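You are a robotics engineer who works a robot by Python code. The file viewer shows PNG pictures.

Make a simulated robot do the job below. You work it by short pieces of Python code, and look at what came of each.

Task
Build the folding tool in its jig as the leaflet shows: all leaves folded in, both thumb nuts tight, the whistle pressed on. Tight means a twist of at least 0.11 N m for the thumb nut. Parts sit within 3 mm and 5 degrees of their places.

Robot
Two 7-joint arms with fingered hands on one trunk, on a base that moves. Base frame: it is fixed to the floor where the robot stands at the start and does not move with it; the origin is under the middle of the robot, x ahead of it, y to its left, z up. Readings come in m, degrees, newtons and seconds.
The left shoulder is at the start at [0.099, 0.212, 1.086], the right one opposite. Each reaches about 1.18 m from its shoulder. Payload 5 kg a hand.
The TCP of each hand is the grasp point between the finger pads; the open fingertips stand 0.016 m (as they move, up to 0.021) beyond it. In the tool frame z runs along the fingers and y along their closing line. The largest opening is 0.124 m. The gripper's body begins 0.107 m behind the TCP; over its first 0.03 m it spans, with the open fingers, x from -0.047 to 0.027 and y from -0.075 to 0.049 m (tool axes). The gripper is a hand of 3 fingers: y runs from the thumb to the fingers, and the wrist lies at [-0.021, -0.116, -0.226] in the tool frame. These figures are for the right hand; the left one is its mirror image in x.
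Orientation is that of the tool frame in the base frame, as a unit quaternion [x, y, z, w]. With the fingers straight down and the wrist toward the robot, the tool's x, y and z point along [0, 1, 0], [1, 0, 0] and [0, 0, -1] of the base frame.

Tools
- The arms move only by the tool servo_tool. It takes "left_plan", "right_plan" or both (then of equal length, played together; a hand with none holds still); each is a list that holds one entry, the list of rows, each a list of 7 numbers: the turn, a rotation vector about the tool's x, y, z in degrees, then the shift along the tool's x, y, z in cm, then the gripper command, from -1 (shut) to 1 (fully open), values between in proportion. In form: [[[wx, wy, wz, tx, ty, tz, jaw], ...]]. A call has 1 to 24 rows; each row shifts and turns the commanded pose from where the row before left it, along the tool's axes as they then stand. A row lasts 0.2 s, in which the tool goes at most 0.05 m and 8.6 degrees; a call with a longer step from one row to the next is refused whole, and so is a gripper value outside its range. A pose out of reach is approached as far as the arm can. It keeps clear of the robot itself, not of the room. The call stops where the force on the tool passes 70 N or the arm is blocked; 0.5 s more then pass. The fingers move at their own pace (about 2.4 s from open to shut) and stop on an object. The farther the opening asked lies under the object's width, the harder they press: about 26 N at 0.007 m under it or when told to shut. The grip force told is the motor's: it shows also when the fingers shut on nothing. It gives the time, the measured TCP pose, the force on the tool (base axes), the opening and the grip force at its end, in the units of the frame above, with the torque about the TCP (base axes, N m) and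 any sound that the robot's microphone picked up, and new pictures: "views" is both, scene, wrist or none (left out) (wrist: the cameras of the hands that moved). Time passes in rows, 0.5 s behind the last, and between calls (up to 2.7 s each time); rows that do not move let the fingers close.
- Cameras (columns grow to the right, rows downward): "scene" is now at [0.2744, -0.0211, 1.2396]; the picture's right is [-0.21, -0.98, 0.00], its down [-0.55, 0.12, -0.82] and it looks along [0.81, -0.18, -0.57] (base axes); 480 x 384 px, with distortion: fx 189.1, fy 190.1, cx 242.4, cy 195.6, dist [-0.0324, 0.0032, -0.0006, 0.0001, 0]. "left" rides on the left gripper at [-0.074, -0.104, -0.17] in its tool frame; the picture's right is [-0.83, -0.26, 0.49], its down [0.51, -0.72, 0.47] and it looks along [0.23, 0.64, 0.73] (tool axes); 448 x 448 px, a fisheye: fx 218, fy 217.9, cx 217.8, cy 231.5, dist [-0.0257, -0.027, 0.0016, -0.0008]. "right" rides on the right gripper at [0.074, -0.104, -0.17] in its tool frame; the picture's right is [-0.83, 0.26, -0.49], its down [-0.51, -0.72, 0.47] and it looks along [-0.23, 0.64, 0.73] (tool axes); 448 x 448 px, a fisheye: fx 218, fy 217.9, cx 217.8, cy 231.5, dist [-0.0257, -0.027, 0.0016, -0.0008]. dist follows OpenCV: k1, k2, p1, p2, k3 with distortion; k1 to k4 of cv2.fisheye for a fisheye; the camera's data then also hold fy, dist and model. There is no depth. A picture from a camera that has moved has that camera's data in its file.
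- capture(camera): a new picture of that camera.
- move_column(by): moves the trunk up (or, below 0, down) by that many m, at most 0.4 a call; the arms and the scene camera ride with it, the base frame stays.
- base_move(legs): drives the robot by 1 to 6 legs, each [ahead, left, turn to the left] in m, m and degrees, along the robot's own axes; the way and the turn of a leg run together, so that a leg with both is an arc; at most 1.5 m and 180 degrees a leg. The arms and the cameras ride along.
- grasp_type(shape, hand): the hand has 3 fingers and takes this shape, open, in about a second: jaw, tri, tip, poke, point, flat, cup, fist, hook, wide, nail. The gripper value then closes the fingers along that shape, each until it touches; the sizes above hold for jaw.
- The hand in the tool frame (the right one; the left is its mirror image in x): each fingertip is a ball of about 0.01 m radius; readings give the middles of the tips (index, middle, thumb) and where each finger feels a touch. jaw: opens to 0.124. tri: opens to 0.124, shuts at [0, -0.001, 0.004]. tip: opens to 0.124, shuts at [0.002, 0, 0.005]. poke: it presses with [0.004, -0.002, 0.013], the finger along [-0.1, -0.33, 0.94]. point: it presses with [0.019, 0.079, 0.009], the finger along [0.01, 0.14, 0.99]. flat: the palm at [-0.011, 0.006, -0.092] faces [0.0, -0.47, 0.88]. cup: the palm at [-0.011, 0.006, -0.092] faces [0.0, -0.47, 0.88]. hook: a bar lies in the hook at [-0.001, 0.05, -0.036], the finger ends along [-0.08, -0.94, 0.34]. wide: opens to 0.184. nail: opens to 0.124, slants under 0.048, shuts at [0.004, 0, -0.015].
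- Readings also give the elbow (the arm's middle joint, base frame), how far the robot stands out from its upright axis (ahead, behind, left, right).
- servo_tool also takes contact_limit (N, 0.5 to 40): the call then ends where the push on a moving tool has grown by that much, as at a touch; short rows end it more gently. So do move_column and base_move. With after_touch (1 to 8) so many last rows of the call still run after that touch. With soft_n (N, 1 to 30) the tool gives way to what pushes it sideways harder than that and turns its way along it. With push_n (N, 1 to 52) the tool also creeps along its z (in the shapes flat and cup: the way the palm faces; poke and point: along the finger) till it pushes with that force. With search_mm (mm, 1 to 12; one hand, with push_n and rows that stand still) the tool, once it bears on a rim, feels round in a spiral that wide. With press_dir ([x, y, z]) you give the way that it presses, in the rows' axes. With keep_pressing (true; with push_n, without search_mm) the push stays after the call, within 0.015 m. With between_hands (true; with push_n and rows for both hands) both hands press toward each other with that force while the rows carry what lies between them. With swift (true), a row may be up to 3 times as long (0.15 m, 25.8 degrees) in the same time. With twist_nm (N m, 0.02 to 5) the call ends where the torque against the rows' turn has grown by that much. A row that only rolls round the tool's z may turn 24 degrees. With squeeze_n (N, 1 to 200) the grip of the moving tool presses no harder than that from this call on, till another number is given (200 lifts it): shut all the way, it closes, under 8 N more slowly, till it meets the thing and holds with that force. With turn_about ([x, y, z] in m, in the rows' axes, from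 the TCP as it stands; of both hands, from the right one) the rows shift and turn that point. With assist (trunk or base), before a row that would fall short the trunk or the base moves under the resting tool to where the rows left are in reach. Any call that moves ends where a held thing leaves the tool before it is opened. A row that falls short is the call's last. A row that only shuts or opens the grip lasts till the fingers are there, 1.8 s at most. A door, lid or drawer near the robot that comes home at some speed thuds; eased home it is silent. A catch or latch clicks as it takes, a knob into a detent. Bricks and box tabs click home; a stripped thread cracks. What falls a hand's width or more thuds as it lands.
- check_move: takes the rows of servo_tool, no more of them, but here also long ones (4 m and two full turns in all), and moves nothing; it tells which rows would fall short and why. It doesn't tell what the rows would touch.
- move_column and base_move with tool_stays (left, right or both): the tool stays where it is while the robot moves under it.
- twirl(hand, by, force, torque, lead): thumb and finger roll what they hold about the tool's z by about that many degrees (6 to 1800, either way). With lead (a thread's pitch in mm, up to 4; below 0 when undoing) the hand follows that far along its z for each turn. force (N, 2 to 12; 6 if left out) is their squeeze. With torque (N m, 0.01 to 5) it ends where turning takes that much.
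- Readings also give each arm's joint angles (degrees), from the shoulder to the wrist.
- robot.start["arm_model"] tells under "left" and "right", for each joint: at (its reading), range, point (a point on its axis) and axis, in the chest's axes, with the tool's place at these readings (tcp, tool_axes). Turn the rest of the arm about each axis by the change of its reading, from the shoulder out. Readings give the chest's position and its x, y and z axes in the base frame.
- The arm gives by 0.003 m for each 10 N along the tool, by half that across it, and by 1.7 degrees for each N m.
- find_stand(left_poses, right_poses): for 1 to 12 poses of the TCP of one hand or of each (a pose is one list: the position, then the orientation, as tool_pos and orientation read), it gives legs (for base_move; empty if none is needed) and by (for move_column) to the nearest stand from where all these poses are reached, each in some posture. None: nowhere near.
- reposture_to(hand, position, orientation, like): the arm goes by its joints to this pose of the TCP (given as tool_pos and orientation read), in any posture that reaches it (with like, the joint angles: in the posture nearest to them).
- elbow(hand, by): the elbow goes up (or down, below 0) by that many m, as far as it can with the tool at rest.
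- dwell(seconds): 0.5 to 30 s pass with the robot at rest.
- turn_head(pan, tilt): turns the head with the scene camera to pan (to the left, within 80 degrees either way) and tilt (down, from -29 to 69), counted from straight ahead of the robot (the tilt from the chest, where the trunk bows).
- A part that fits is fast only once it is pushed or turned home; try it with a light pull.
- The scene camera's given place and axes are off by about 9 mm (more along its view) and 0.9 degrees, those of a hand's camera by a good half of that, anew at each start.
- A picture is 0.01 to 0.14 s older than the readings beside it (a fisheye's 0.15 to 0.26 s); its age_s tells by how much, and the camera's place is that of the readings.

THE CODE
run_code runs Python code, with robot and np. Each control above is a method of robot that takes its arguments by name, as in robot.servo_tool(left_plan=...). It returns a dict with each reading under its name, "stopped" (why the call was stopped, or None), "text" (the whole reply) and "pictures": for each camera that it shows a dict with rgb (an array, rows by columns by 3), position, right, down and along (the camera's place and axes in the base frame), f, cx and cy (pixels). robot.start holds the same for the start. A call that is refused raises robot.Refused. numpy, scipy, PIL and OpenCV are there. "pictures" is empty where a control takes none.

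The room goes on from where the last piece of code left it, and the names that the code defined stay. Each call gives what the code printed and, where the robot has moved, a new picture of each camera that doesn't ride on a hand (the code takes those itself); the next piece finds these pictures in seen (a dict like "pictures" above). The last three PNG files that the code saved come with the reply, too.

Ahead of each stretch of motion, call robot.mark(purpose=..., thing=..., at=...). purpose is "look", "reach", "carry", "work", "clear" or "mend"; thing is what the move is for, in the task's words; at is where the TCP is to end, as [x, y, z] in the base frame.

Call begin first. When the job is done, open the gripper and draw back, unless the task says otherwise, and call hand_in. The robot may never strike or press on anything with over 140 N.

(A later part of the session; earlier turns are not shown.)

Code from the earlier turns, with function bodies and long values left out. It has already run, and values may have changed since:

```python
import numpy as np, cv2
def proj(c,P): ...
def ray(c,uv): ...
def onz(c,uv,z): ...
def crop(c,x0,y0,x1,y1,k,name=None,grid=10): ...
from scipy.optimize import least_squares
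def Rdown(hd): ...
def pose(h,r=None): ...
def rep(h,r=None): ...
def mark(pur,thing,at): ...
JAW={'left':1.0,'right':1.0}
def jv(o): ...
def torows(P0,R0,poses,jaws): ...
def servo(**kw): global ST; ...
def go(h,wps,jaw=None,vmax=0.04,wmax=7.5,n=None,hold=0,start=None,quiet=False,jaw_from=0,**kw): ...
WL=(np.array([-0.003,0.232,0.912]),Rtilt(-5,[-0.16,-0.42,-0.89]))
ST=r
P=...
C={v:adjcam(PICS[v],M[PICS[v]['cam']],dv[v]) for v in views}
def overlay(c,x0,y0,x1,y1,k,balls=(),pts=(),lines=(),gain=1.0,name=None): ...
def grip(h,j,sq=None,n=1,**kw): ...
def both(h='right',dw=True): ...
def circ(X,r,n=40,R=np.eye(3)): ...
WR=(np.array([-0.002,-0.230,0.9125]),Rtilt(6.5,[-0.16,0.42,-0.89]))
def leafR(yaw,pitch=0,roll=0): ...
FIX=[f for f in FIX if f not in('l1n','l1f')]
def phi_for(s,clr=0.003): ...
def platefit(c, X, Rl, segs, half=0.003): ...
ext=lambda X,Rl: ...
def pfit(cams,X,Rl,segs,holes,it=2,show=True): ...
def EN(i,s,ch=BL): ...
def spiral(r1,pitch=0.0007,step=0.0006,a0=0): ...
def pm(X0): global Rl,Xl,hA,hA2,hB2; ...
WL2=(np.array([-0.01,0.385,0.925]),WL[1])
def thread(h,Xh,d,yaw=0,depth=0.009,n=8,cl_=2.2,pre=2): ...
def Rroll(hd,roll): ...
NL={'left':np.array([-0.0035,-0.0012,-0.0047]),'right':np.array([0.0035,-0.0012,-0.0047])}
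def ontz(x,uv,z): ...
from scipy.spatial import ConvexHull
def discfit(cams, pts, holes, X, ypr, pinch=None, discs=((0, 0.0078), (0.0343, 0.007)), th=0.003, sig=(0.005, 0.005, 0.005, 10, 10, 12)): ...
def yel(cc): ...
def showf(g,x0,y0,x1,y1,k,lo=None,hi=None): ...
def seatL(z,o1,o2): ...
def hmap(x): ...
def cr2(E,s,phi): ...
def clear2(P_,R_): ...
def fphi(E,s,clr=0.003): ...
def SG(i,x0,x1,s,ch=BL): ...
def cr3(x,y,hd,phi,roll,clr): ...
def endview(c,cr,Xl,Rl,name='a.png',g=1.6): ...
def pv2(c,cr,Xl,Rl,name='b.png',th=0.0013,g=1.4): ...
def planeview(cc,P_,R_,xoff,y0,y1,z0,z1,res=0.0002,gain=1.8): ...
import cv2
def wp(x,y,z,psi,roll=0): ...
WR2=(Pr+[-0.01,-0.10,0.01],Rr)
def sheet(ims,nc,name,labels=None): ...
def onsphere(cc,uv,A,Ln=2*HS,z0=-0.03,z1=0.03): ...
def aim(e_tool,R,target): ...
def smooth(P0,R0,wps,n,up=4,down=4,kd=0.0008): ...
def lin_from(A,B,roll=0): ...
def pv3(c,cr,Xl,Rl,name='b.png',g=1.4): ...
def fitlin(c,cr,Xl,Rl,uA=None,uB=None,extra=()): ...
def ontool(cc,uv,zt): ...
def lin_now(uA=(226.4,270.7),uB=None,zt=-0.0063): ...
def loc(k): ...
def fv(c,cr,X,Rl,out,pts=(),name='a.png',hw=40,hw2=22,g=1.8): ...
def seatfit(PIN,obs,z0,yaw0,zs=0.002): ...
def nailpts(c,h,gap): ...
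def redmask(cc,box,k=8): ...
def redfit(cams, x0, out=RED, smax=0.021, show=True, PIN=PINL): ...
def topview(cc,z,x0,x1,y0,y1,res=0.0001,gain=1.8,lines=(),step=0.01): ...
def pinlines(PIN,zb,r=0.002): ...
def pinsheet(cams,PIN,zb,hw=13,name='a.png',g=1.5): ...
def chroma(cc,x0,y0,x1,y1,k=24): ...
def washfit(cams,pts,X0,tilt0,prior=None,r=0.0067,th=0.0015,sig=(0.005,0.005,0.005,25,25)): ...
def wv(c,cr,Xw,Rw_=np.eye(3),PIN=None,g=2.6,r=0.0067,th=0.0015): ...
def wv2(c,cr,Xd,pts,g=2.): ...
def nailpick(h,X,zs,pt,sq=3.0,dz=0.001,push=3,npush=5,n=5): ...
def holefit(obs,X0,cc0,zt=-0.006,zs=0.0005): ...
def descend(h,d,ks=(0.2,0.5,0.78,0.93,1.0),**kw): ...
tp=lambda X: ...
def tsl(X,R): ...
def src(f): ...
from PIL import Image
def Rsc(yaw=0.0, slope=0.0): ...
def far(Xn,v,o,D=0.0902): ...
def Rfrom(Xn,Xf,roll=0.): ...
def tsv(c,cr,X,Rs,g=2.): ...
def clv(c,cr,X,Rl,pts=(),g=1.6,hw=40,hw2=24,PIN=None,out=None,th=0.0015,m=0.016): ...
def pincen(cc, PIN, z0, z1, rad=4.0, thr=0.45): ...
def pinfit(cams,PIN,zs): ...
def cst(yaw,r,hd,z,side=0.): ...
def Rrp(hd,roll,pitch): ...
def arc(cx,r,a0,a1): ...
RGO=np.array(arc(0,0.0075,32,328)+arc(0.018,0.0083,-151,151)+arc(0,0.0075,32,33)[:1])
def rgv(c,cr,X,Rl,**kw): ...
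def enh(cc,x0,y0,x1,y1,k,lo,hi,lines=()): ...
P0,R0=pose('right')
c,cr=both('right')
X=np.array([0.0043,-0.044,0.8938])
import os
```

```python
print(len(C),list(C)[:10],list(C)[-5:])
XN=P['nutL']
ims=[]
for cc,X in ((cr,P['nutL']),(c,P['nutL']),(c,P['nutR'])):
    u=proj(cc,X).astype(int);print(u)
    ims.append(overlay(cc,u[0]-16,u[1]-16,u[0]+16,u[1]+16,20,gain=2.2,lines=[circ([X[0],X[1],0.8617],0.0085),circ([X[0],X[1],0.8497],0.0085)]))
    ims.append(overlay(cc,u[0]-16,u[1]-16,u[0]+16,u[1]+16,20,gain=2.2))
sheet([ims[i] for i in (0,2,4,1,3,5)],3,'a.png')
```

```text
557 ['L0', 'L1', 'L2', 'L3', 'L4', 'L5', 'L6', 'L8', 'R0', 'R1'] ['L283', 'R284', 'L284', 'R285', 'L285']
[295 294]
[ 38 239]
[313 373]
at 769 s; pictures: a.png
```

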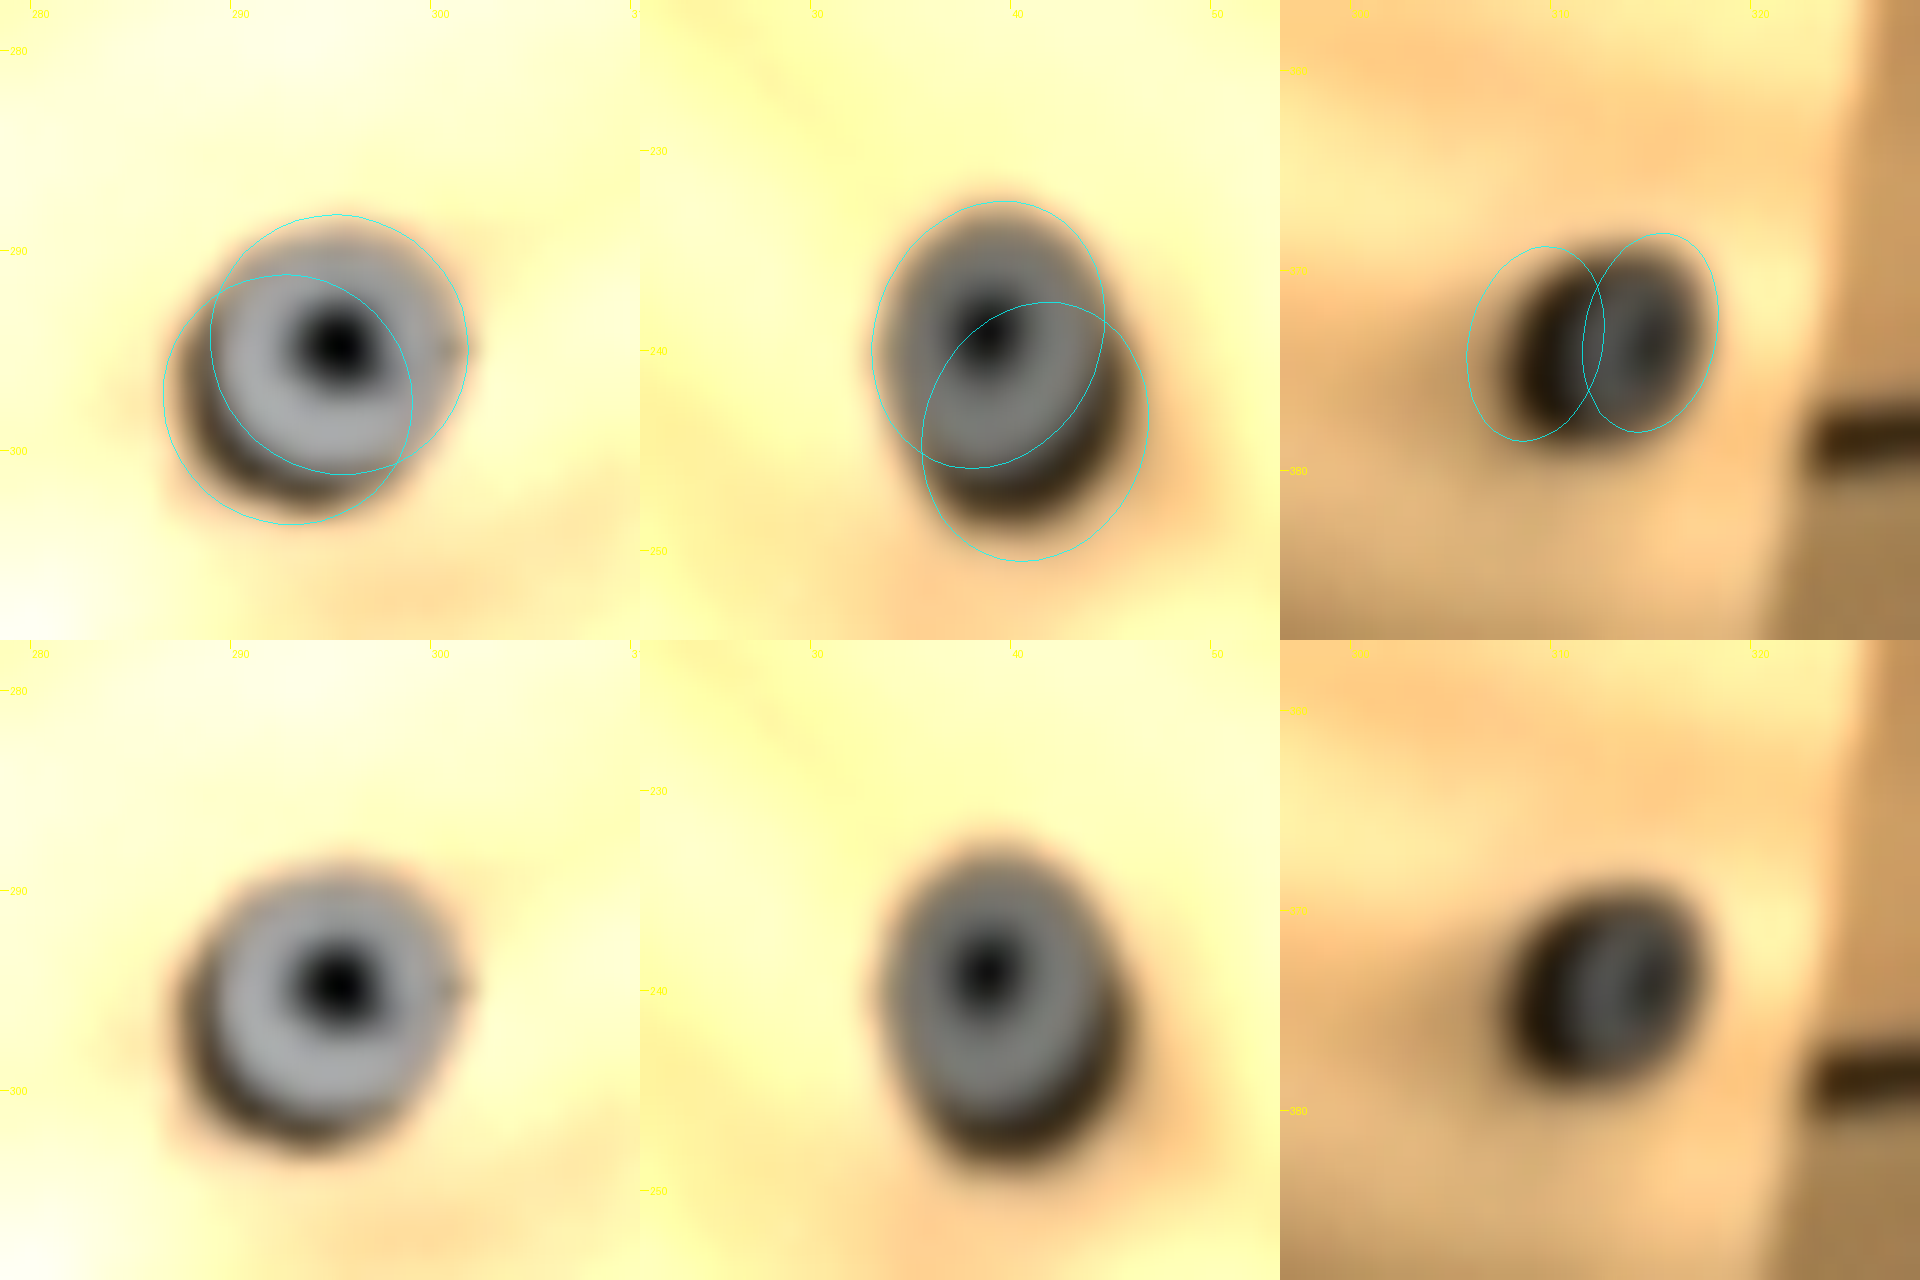

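```python
def bestviews(X,n=8,minsep=0.02,keys=None):
    L=[]
    for k,cc in C.items():
        if 'rgb' not in cc or cc.get('model')!='fisheye': continue
        u=proj(cc,X)
        if np.hypot(u[0]-218,u[1]-231)>205 or u.min()<20 or u.max()>428: continue
        L.append((np.linalg.norm(cc['position']-X),k))
    L.sort();o=[]
    for d,k in L:
        if all(np.linalg.norm(C[k]['position']-C[j]['position'])>minsep for j in o): o.append(k)
        if len(o)>=n: break
    return o
ims=[];lab=[]
for X in (P['nutL'],P['nutR']):
  for k in bestviews(X,8,0.03):
    cc=C[k];u=proj(cc,X).astype(int);v=cc['position']-X
    ims.append(overlay(cc,u[0]-16,u[1]-16,u[0]+16,u[1]+16,15,gain=1.7));lab.append('%s d%.3f el%.0f'%(k,np.linalg.norm(v),np.degrees(np.arcsin(v[2]/np.linalg.norm(v)))))
sheet(ims,4,'a.png',lab)
# leaflet panel 12
def leafpt(y,z): return np.array([0.581*z-0.248,y,z])
X=onz(cr,(122,160),0.93)
v=ray(cr,(122,160));o=cr['position'];t=(0.581*o[2]-0.248-o[0])/(v[0]-0.581*v[2]);X12=o+t*v;print(X12)
ks=bestviews(X12,6,0.02);print([(k,round(np.linalg.norm(C[k]['position']-X12),3)) for k in ks])
def leafview(cc,y0,y1,z0,z1,res=0.0002,g=1.3):
    s=np.hypot(1,0.581);ys=np.arange(y1,y0,-res);zs=np.arange(z1,z0,-res/s);Y,Z=np.meshgrid(ys,zs);uv=proj(cc,np.stack([0.581*Z-0.248,Y,Z],-1)).astype(np.float32)
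    return Image.fromarray(np.clip(cv2.remap(cc['rgb'].astype(np.float32),uv[...,0],uv[...,1],cv2.INTER_CUBIC)*g,0,255).astype(np.uint8))
import cv2
sheet([leafview(C[k],0.02,0.37,0.885,0.965) for k in ks[:4]],1,'b.png')
```

```text
[0.2739 0.3103 0.8983]
[('L82', np.float64(0.235)), ('L2', np.float64(0.246)), ('L115', np.float64(0.273)), ('L85', np.float64(0.277)), ('L84', np.float64(0.285)), ('R49', np.float64(0.316))]
at 769 s; pictures: a.png, b.png
```

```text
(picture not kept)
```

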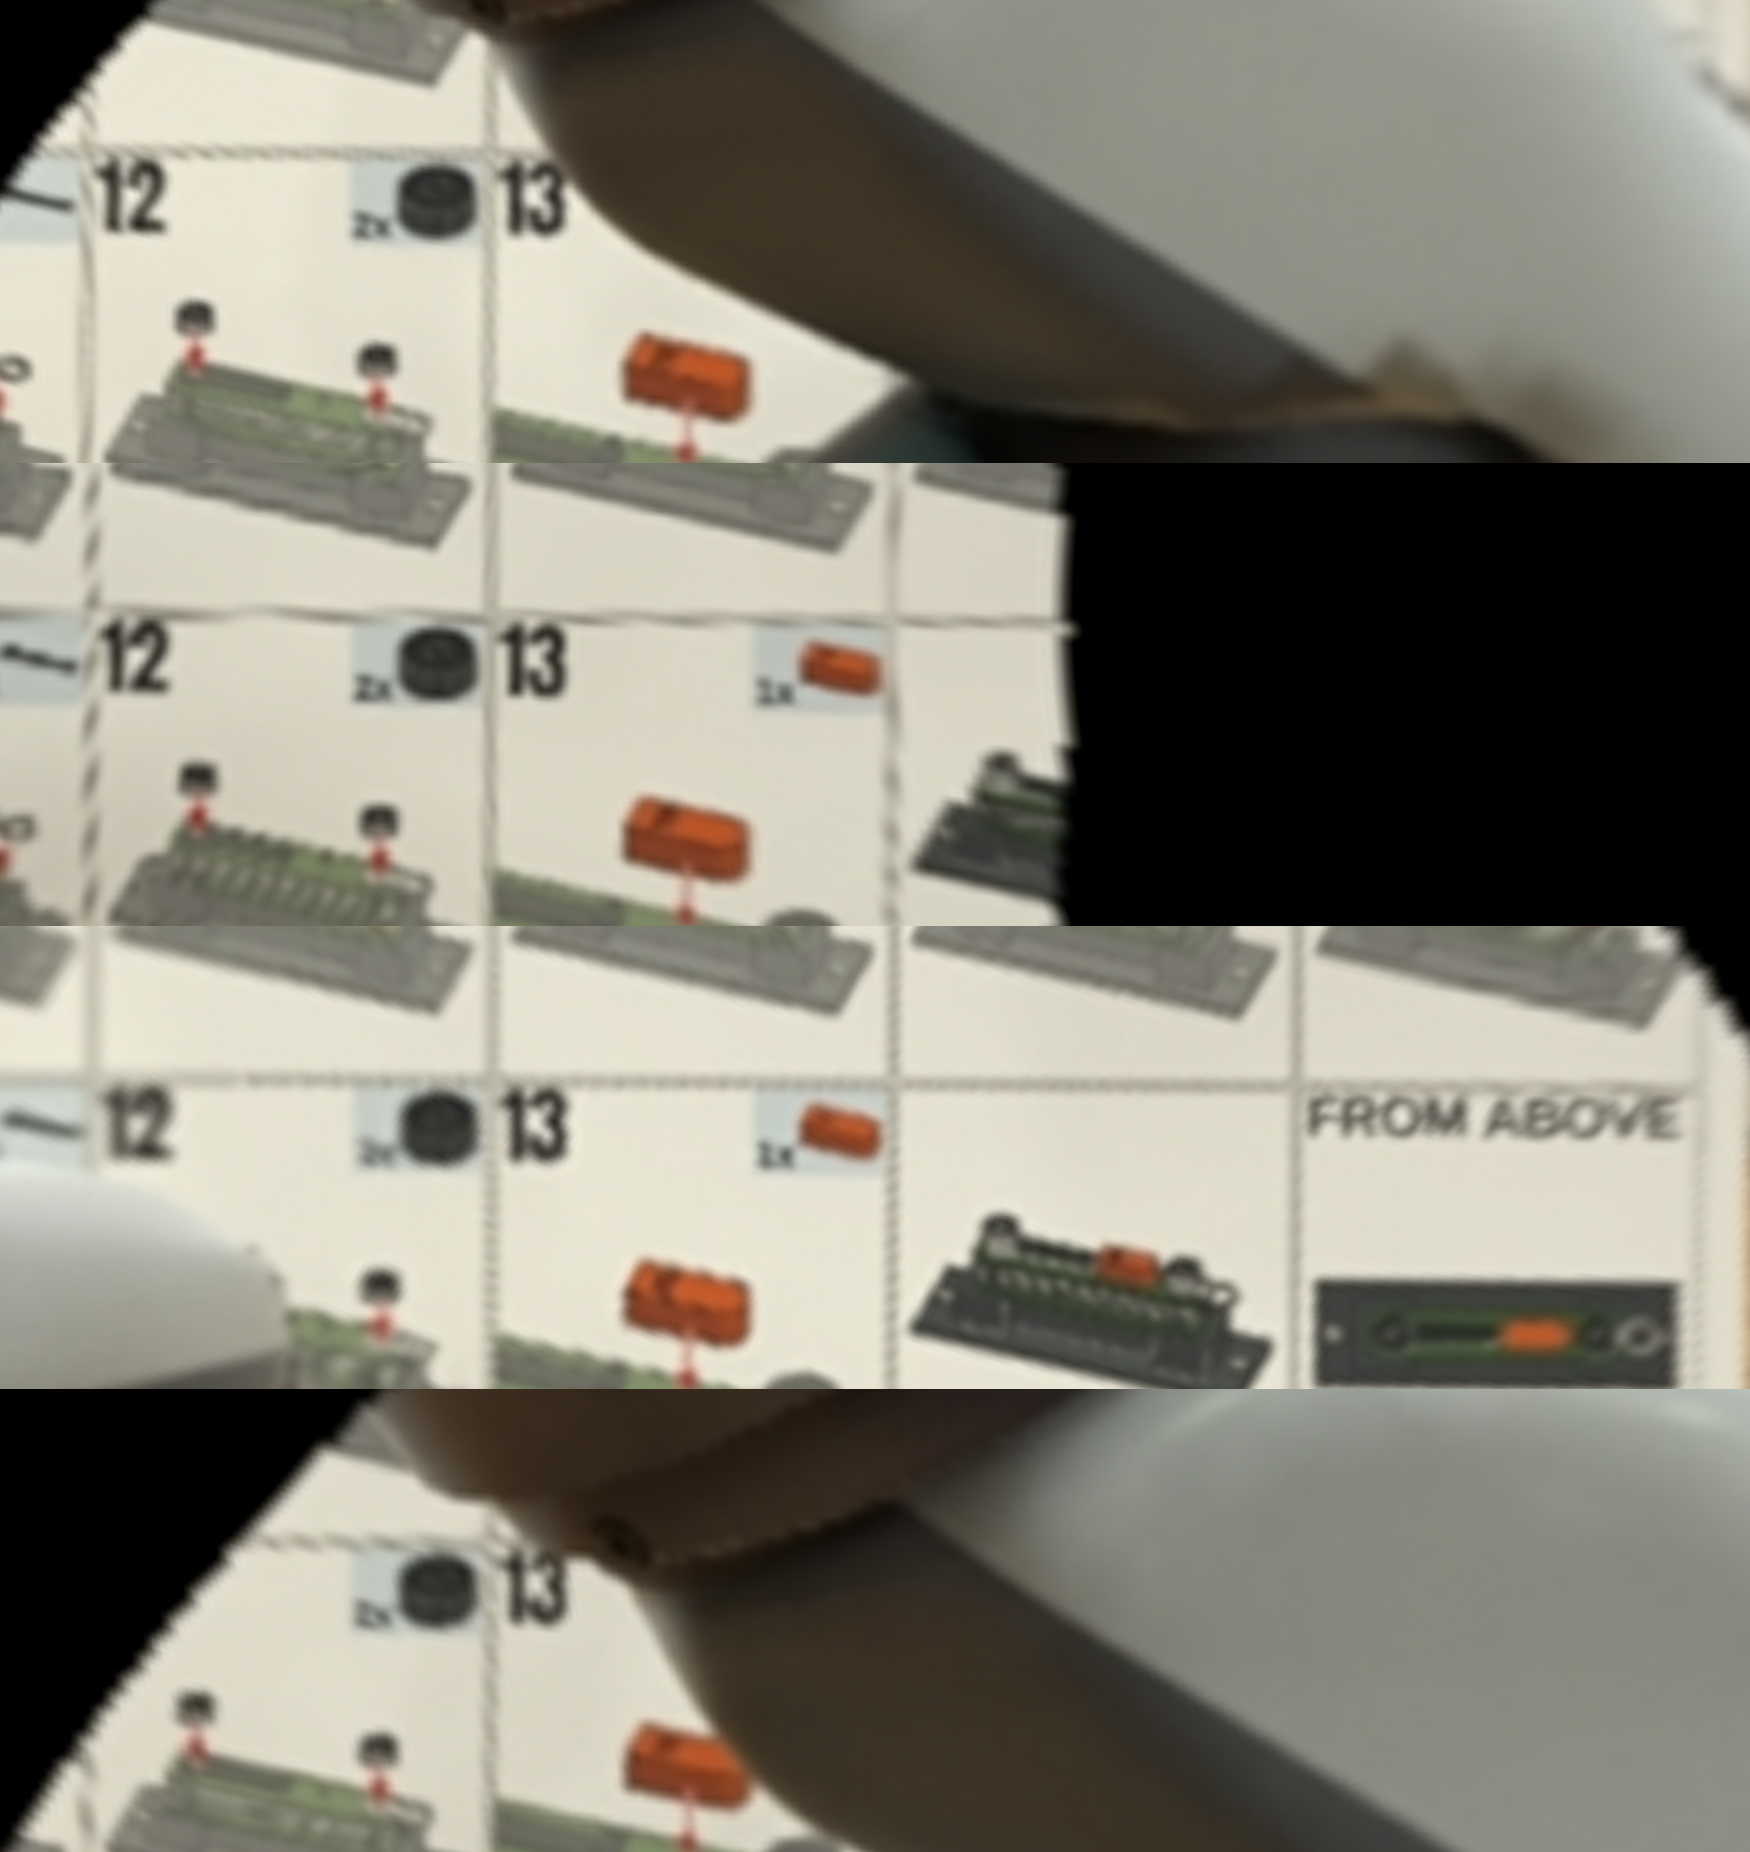

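```python
from scipy import ndimage as ndi
def nutedge(cc,X,rad=0.0145,nr=36):
    # edge points of the grey nut against the wood, by red minus blue
    im=cc['rgb'].astype(float);lin=(im/255)**2.2;S=lin[...,0]-lin[...,2];u=proj(cc,X);s=218/np.linalg.norm(cc['position']-X)*rad*1.25;o=[]
    for a in np.linspace(0,2*np.pi,nr,endpoint=False):
        t=np.linspace(0.3*s,s,80);q=u+np.outer(t,[np.cos(a),np.sin(a)]);v=ndi.map_coordinates(S,[q[:,1],q[:,0]],order=3)
        g=np.gradient(v);i=np.argmax(g)
        if 3<i<76 and v[-1]-v[0]>0.08: o.append(q[i])
    return np.array(o)
def hullres(cc,X,r,h,pts,R=np.eye(3)):
    t=np.linspace(0,2*np.pi,60,endpoint=False);ring=r*np.c_[np.cos(t),np.sin(t),0*t]
    H=ConvexHull(proj(cc,X+np.r_[ring+[0,0,h/2],ring-[0,0,h/2]]@R.T)).equations
    return (pts@H[:,:2].T+H[:,2]).max(1)
for nm,ks in (('nutL',['R262','R119','R269','R57','R260','R34','L96','R285','L285']),('nutR',['R38','R126','R44','L161','R161','L68','R285'])):
    X0=np.r_[P[nm][:2],0.855]
    E=[nutedge(C[k],X0) for k in ks]
    f=lambda x:np.concatenate([hullres(C[k],x[:3],x[3],x[4],e) for k,e in zip(ks,E) if len(e)])
    r_=least_squares(f,np.r_[X0,0.008,0.01],x_scale=1e-3,loss='soft_l1',f_scale=0.3);print(nm,(r_.x*1000).round(2),np.sqrt(np.mean(r_.fun**2)).round(2),[len(e) for e in E])
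    print([np.round(np.mean(hullres(C[k],r_.x[:3],r_.x[3],r_.x[4],e)),2) for k,e in zip(ks,E)])
```

```text
nutL [-44.02 146.38 857.44   9.07   6.75] 0.34 [32, 36, 36, 36, 36, 36, 36, 36, 36]
[np.float64(-0.05), np.float64(-0.1), np.float64(-0.01), np.float64(-0.08), np.float64(-0.02), np.float64(0.04), np.float64(0.12), np.float64(0.06), np.float64(0.14)]
nutR [ -58.74 -262.94  855.57    9.19    8.34] 0.53 [36, 24, 27, 36, 36, 17, 36]
[np.float64(0.06), np.float64(0.2), np.float64(0.4), np.float64(-0.08), np.float64(-0.08), np.float64(-0.2), np.float64(-0.09)]
at 769 s; pictures: none, as the robot has not moved
```

```python
def nutedge(cc,X,rad=0.0145,nr=36,gam=1.0):
    im=cc['rgb'].astype(float);lin=(im/255)**gam;S=lin[...,0]-lin[...,2];u=proj(cc,X);s=218/np.linalg.norm(cc['position']-X)*rad*1.25;o=[]
    for a in np.linspace(0,2*np.pi,nr,endpoint=False):
        t=np.linspace(0.3*s,s,80);q=u+np.outer(t,[np.cos(a),np.sin(a)]);v=ndi.map_coordinates(S,[q[:,1],q[:,0]],order=3)
        g=np.gradient(v);i=np.argmax(g)
        if 3<i<76 and v[-1]-v[0]>0.08: o.append(q[i])
    return np.array(o)
NF={}
for nm,ks in (('nutL',['R262','R119','R269','R57','R260','R34','L96','R285','L285']),('nutR',['R38','R126','R44','L161','R161','L68','R285'])):
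    X0=np.r_[P[nm][:2],0.855]
    E=[nutedge(C[k],X0) for k in ks]
    f=lambda x:np.concatenate([hullres(C[k],x[:3],x[3],x[4],e) for k,e in zip(ks,E) if len(e)])
    r_=least_squares(f,np.r_[X0,0.008,0.01],x_scale=1e-3,loss='soft_l1',f_scale=0.3);print(nm,(r_.x*1000).round(2),np.sqrt(np.mean(r_.fun**2)).round(2),[len(e) for e in E]);NF[nm]=r_.x
ims=[];lab=[]
for nm in ('nutL','nutR'):
    X=NF[nm][:3];L=[]
    for k,cc in C.items():
        if 'rgb' not in cc or cc.get('model')!='fisheye': continue
        u=proj(cc,X);v=cc['position']-X
        if np.hypot(u[0]-218,u[1]-231)>205 or u.min()<20 or u.max()>428: continue
        el=np.degrees(np.arcsin(v[2]/np.linalg.norm(v)))
        if el<42: L.append((np.linalg.norm(v)/np.cos(np.radians(el))**2,k,el))
    L.sort();o=[]
    for d,k,el in L:
        if all(np.linalg.norm(C[k]['position']-C[j]['position'])>0.02 for j in o):
            o.append(k);cc=C[k];u=proj(cc,X).astype(int);x=NF[nm]
            ims.append(overlay(cc,u[0]-12,u[1]-12,u[0]+12,u[1]+12,20,gain=2.0,lines=[circ(X+[0,0,x[4]/2],x[3]),circ(X-[0,0,x[4]/2],x[3])],pts=[np.r_[X[:2],0.8497]]));lab.append('%s el%.0f'%(k,el))
        if len(o)>=8: break
sheet(ims,4,'a.png',lab)
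```

```text
nutL [-44.02 146.39 857.75   8.37   6.35] 0.42 [36, 36, 36, 36, 36, 36, 36, 36, 36]
nutR [ -58.52 -262.71  855.48    8.35    7.41] 0.51 [34, 36, 29, 26, 36, 26, 27]
at 769 s; pictures: a.png
```

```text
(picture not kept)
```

```python
NC={'right':np.array([0.0041,-0.0004,-0.0145]),'left':np.array([-0.0041,-0.0004,-0.0145])}
XNR=np.array([-0.0585,-0.2627,0.855])
Rg=Rdown(0)
G=XNR-Rg@NC['right'];G[2]=0.8645
P0,R0=pose('right')
poses=smooth(P0,R0,[((P0+G)/2+[0,0,0.012],Rg),(G,Rg)],10,3,3)
JAW['right']=jv(0.027)
rows=torows(P0,R0,poses,[JAW['right']]*len(poses))
print(robot.check_move(right_plan=[rows])['text'])
mark('reach','right thumb nut',G)
r=servo(right_plan=[rows]);rep('right')
c,cr=both('right')
def nutv(cams,X,R=np.eye(3),r=0.008,h=0.008,g=2.0,hw=(30,16),pts=(),PIN=None):
    ims=[];L=[circ(X+R@[0,0,h/2],r,R=R),circ(X-R@[0,0,h/2],r,R=R),circ(X+R@[0,0,h/2],0.0024,R=R)]
    if PIN is not None: L+=[[PIN,PIN-[0,0,0.009]],circ(PIN,0.002)]
    for cc,h_ in zip(cams,hw):
        u=proj(cc,X).astype(int)
        if u.min()>h_ and u.max()<448-h_: ims+=[overlay(cc,u[0]-h_,u[1]-h_,u[0]+h_,u[1]+h_,int(450/h_),lines=ll,pts=pp,gain=g) for ll,pp in((L,pts),([],[]))]
    sheet(ims,2,'a.png')
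nutv((c,cr),XNR)
```

```text
every row is in reach
right fingertips at the last pose, as now bent (base frame): [[0.498, -0.21, 0.879], [0.469, -0.218, 0.922], [0.461, -0.197, 0.881]]
right t 771.0 P [-0.0595 -0.2673  0.8631] hd -0.1 z [ 0.006  0.001 -1.   ] F [ 0.5  0.5 -0.1] M [0.061 0.035 0.03 ] open 0.0262 g 0.0 q [75.1, 71.0, -64.1, 133.6, 36.6, -70.7, 66.3] stop None
touch None tips [[0.004, 0.023, -0.0138], [0.0035, -0.0233, -0.0156]] open 0.0262 meanF [ 0.2  0.1 -0.1]
R286 leaf pts 6 rms 0.15 {'jsR': [-0.0, -0.0]} d [ 0.18  0.21 -0.02] [-0.04  0.09 -0.02] tcp [-0.0596 -0.267   0.8629]
L286 leaf pts 92 rms 0.09 {'jsL': [-0.2, -0.1], 'nutL': [0.1, -0.1]} d [ 1.09 -0.12 -0.22] [0.03 0.04 0.07] tcp [-0.0007  0.2332  0.9139]
at 771 s; pictures: scene, a.png
```

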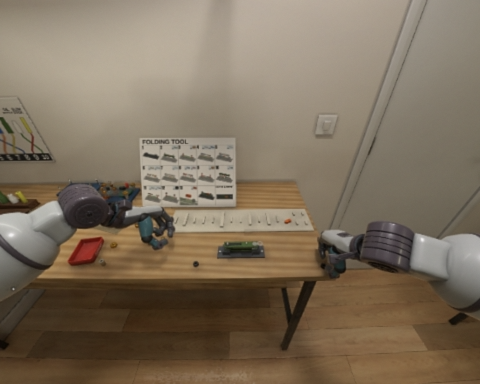

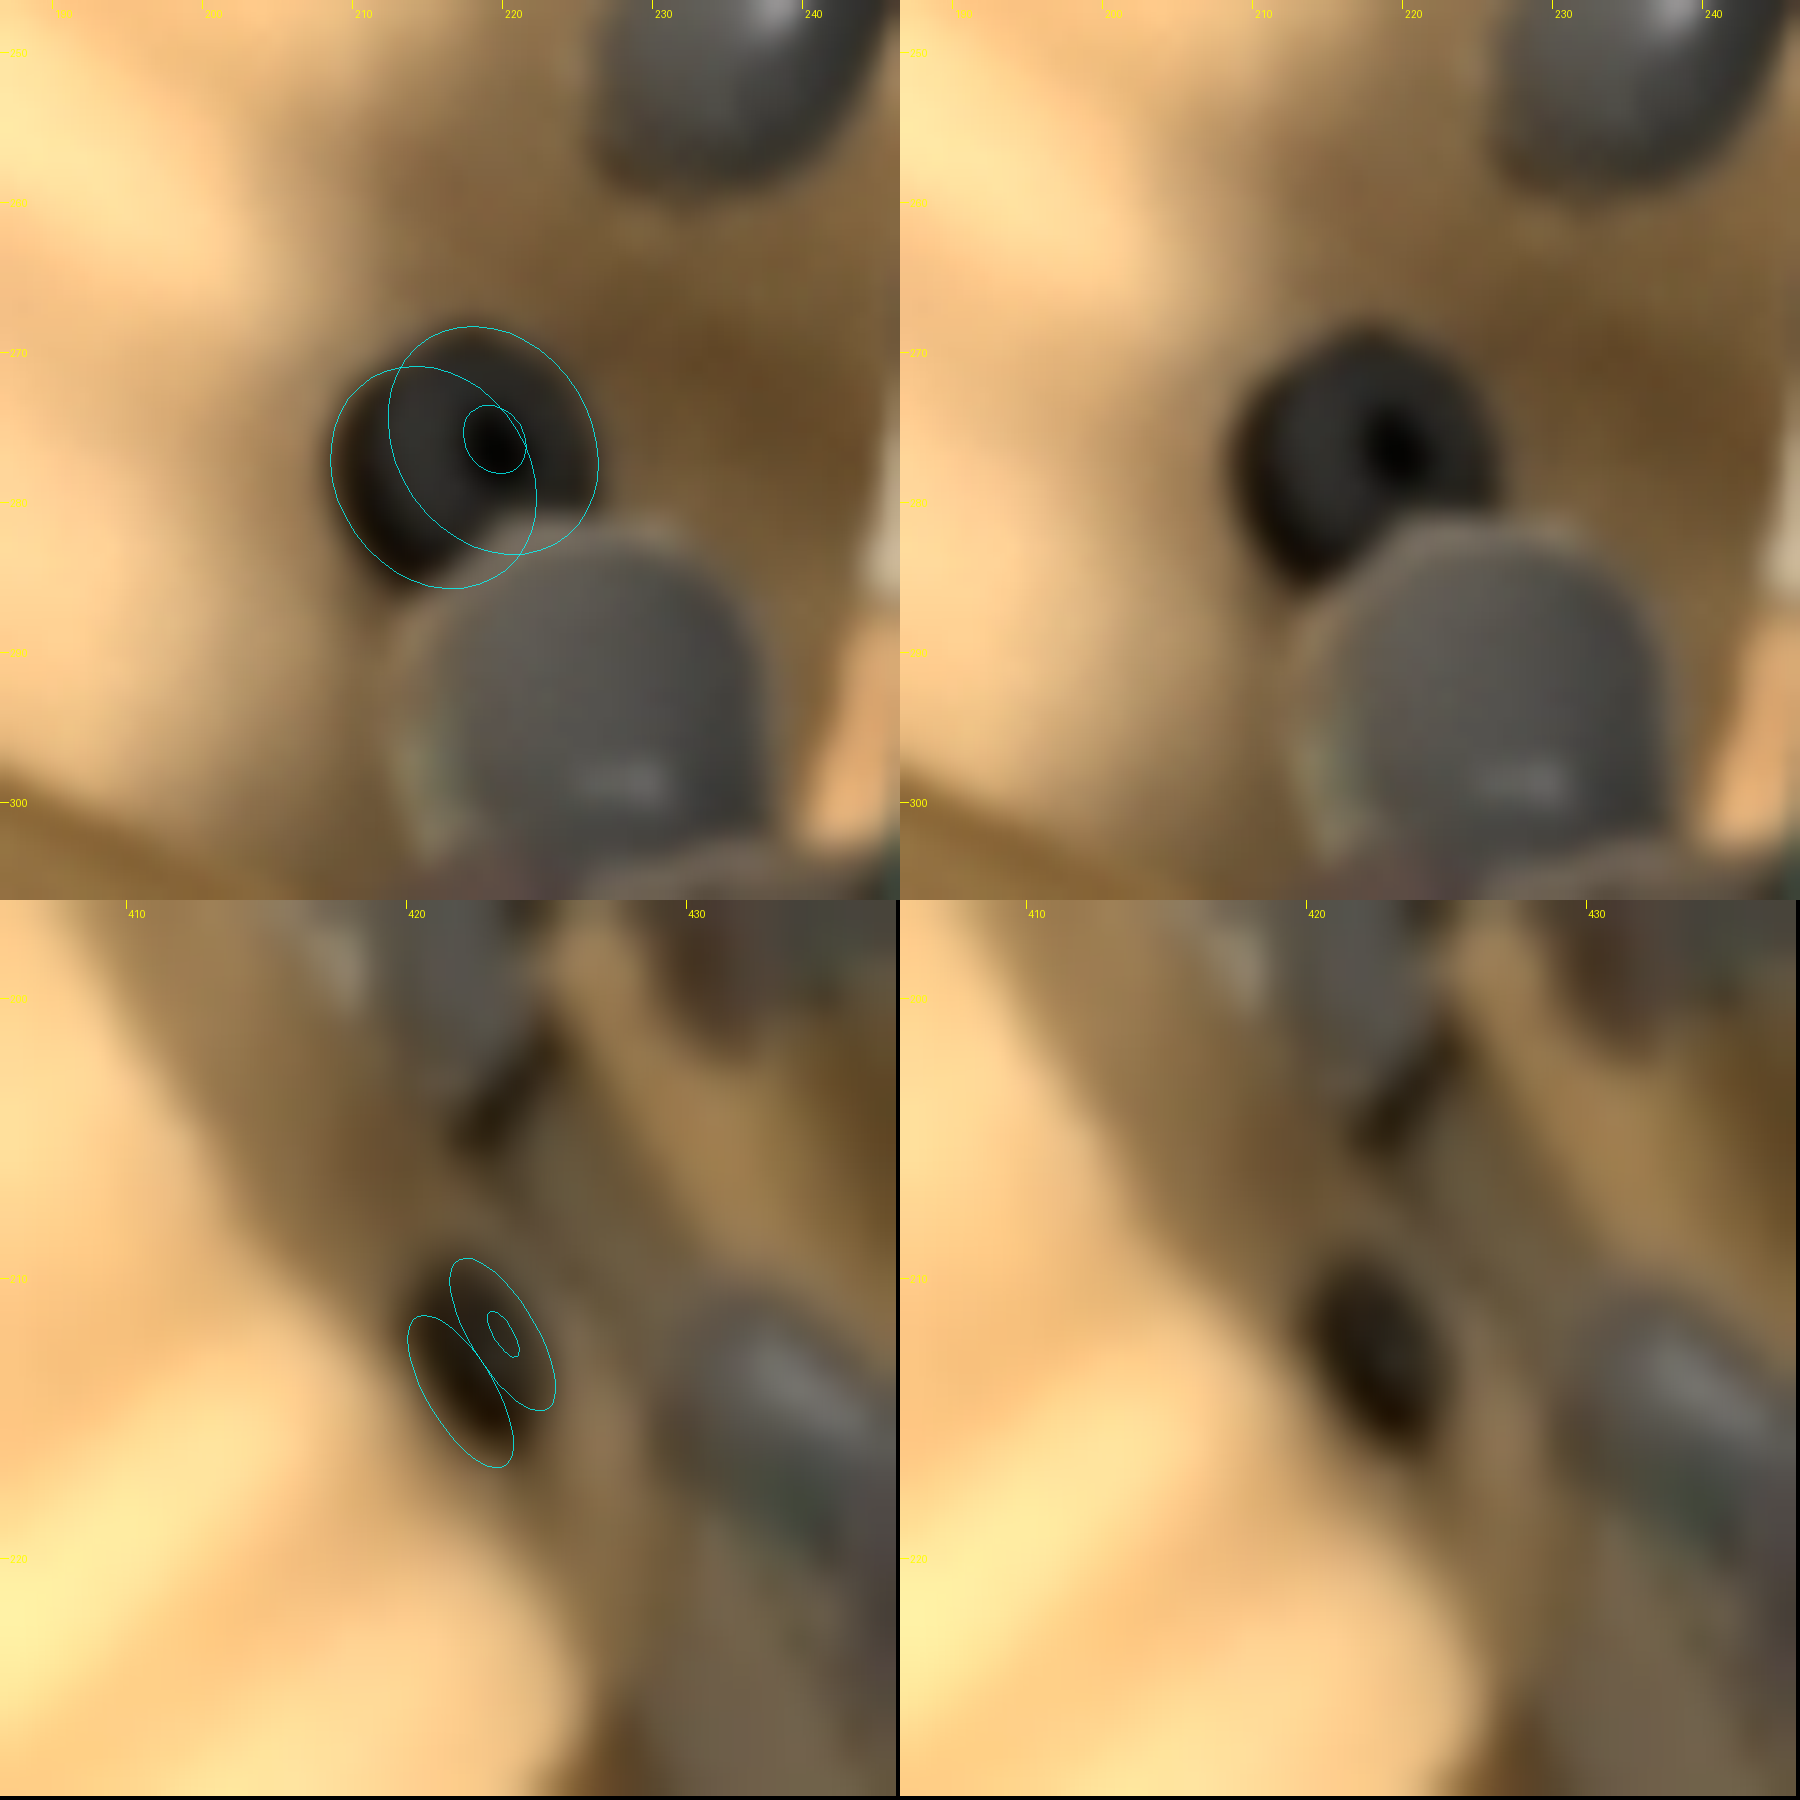

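```python
mark('reach','right thumb nut',[-0.0584,-0.2671,0.8442])
r=descend('right',[0.0011,0,-0.0160],contact_limit=2.5)
r=grip('right',JAW['right'],n=5,push_n=3.2)
c,cr=both('right',dw=False)
nutv((c,cr),XNR)
```

```text
right t 772.8 P [-0.0566 -0.267   0.8483] hd -0.1 z [ 0.006  0.001 -1.   ] F [-0.3  0.2  0. ] M [-0.007  0.019 -0.01 ] open 0.0262 g 0.0 q [73.8, 70.6, -64.6, 132.7, 34.9, -69.6, 66.6] stop None
right t 774.0 P [-0.0563 -0.2691  0.8439] hd -0.1 z [ 0.007 -0.    -1.   ] F [ 0.4 -0.   3.2] M [ 0.059 -0.041  0.   ] open 0.0268 g 0.1 q [73.4, 70.5, -64.6, 132.5, 34.4, -69.3, 66.8] stop None
   tips [[0.0038, 0.0229, -0.015], [-0.0132, -0.0048, -0.0564], [0.0035, -0.0233, -0.0156]] ['right_touch: [[0.009, 0.0167, -0.0054], -, -]']
touch [[0.009, 0.0167, -0.0054], None, None] tips [[0.0038, 0.0229, -0.015], [0.0035, -0.0233, -0.0156]] open 0.0268 meanF [ 0.2 -0.4  1.6]
R287 leaf pts 3 rms 0.05 {'jsR': [-0.1, -0.1]} d [-0.26  0.98  0.29] [0.04 0.01 0.03] tcp [-0.0568 -0.2679  0.8445]
L287 leaf pts 91 rms 0.09 {'jsL': [-0.2, -0.1], 'nutL': [0.1, -0.1]} d [ 1.06 -0.16 -0.06] [0.03 0.04 0.07] tcp [-0.0009  0.2333  0.9141]
at 774 s; pictures: scene, a.png
```

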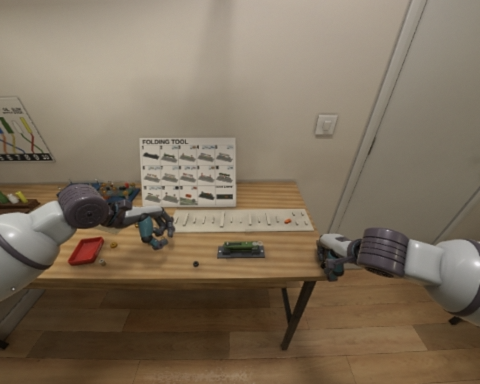

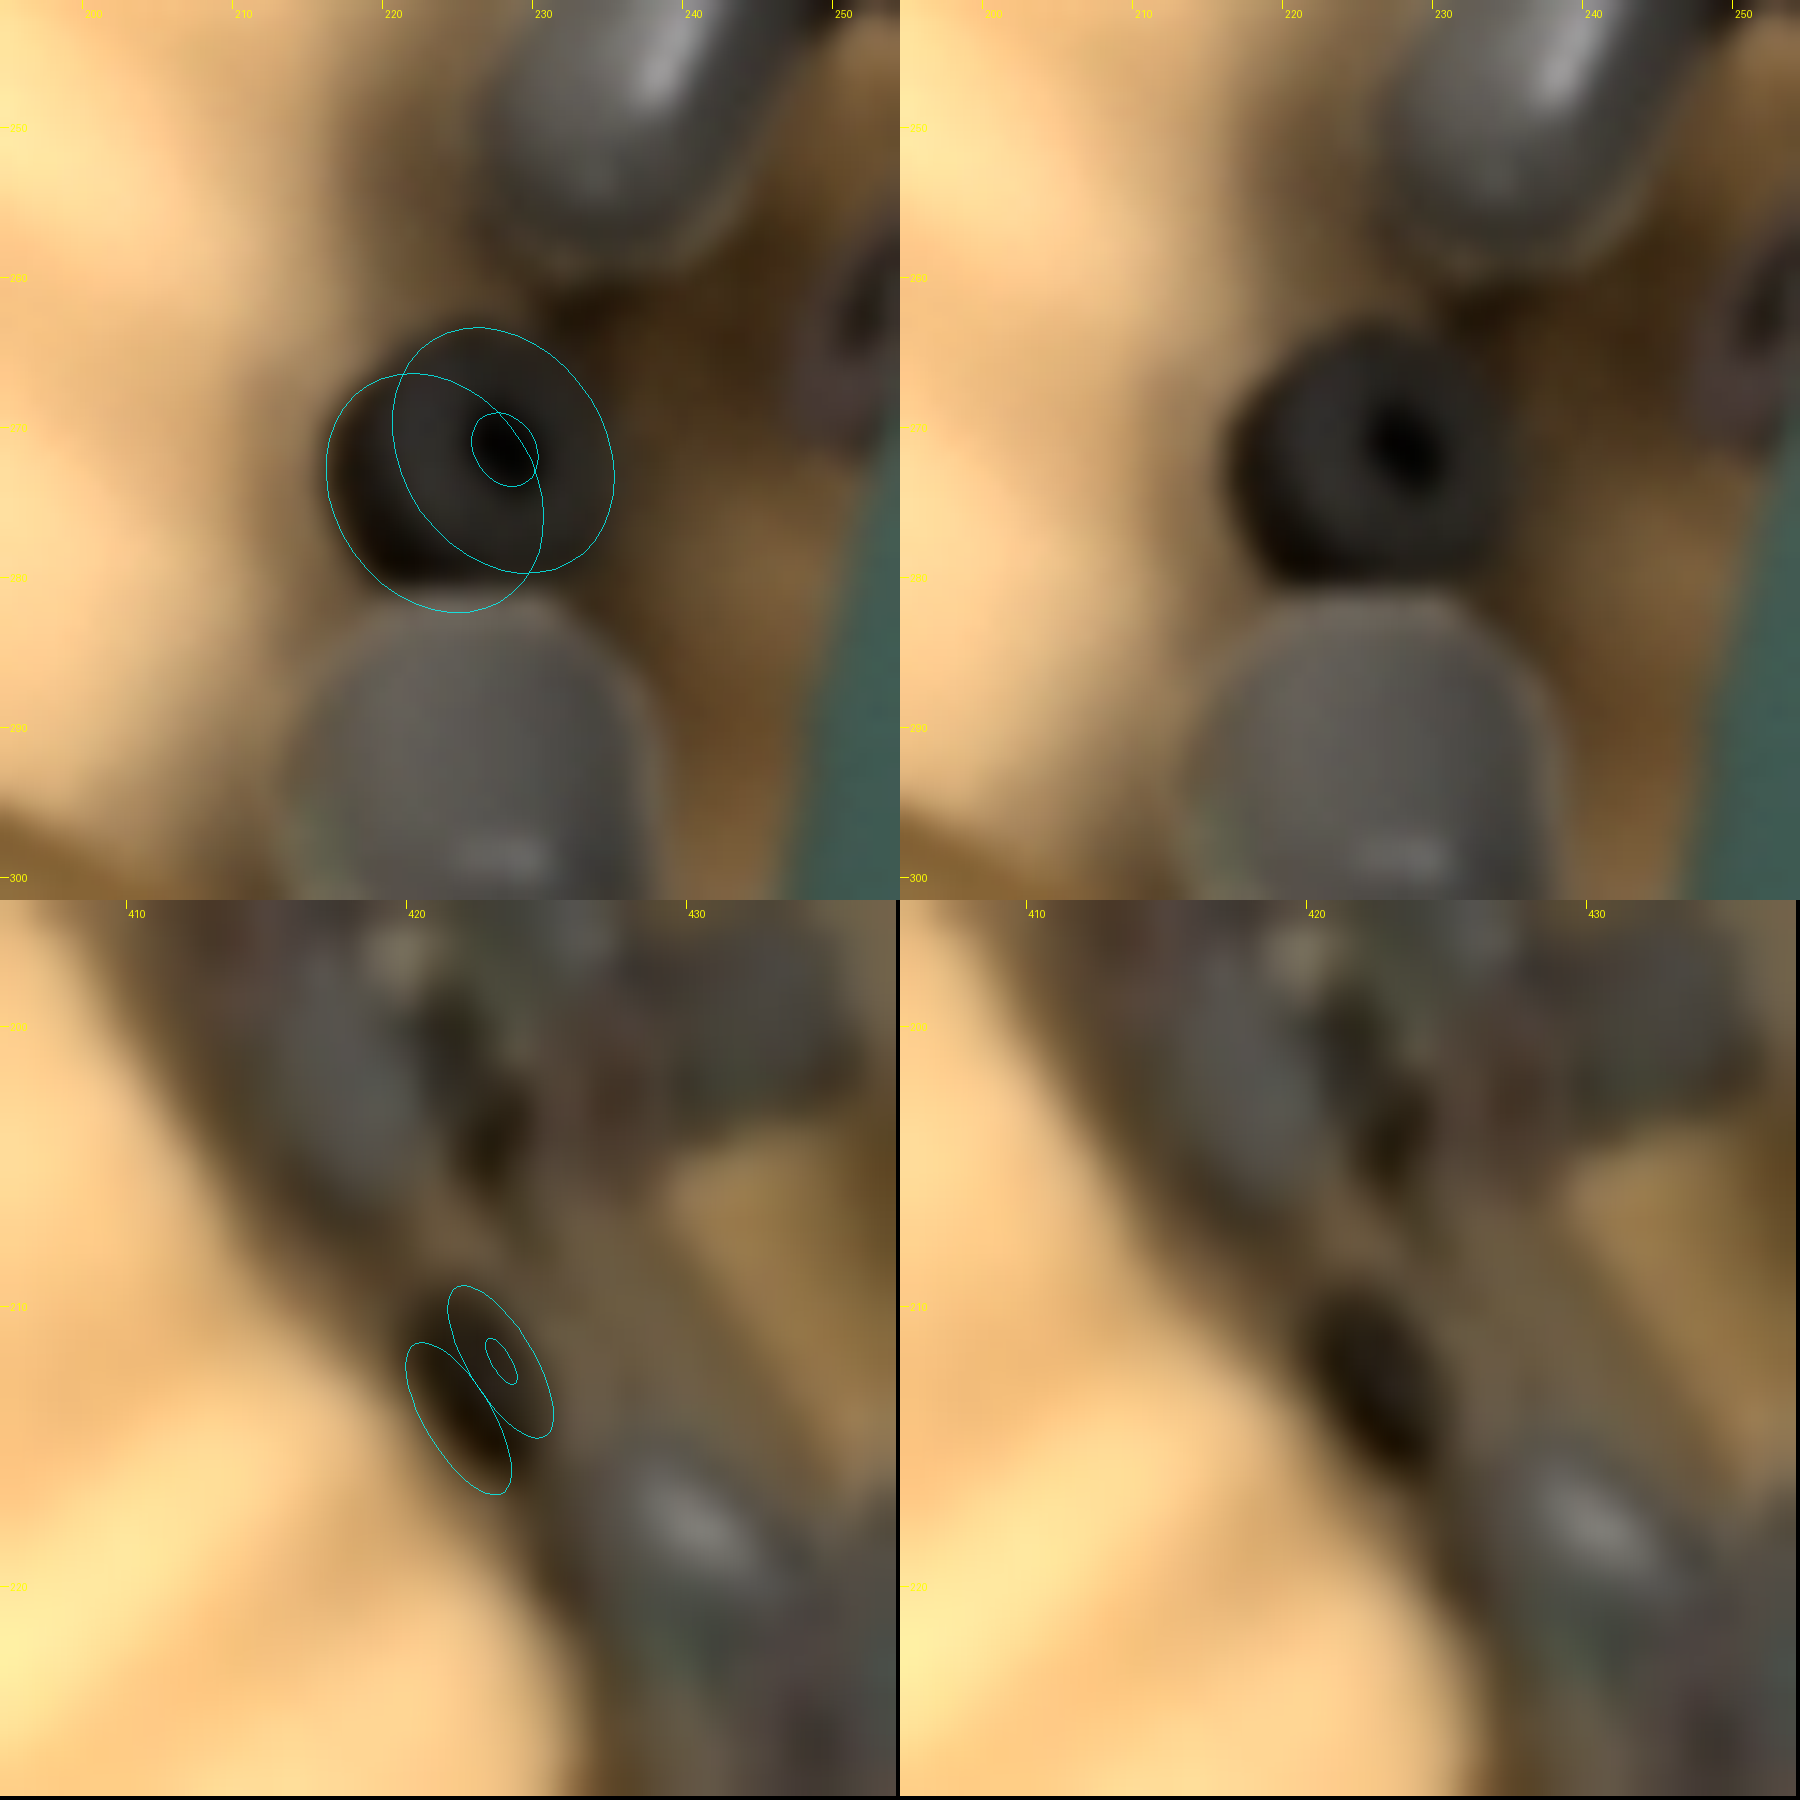

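```python
mark('reach','right thumb nut',pose('right')[0])
r=grip('right',-1,5,n=3,push_n=3)
P0,R0=pose('right')
mark('carry','right thumb nut',P0+[0,0,0.018])
r=go('right',[(P0+[0,0,0.018],R0)],n=4)
c,cr=both('right',dw=False)
XH=c['tcp']+c['Rt']@[0.0045,-0.0005,-0.0105]
nutv((c,cr),XH)
```

```text
right t 775.1 P [-0.0562 -0.269   0.8439] hd -0.1 z [ 0.003  0.001 -1.   ] F [ 0.2 -0.5  1.9] M [ 0.026 -0.011  0.   ] open 0.0128 g 5.0 q [73.4, 70.5, -64.6, 132.4, 34.5, -69.3, 66.7] stop None
   tips [[0.0045, 0.0134, -0.0145], [-0.013, -0.0055, -0.0578], [0.0035, -0.0197, -0.0158]] ['right_touch: [[0.0089, 0.007, -0.0091], -, [0.0029, -0.0101, -0.0152]]']
right t 776.2 P [-0.0576 -0.2671  0.8616] hd -0.1 z [ 0.003  0.001 -1.   ] F [-0.6 -0.1  0.3] M [-0.022  0.002  0.05 ] open 0.0102 g 5.3 q [74.5, 70.8, -63.5, 133.3, 36.5, -70.6, 66.0] stop None
   err mm [-1.4  1.9 -0.3] deg [-0. -0.  0.] rows 4
touch [[0.006, 0.0064, -0.0134], None, [0.0031, -0.0094, -0.0153]] tips [[0.0064, 0.0135, -0.0138], [0.0023, -0.0194, -0.0154]] open 0.0102 meanF None
R288 leaf pts 0 rms None {'jsR': [0.0, 0.2]} d [-0.59 -1.18 -2.01] [-0.23  0.06  0.04] tcp [-0.0585 -0.269   0.8595]
L288 leaf pts 91 rms 0.09 {'jsL': [-0.2, -0.1], 'nutL': [0.1, -0.2]} d [ 0.99 -0.14 -0.12] [0.03 0.03 0.07] tcp [-0.0008  0.2333  0.914 ]
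at 776 s; pictures: scene, a.png
```

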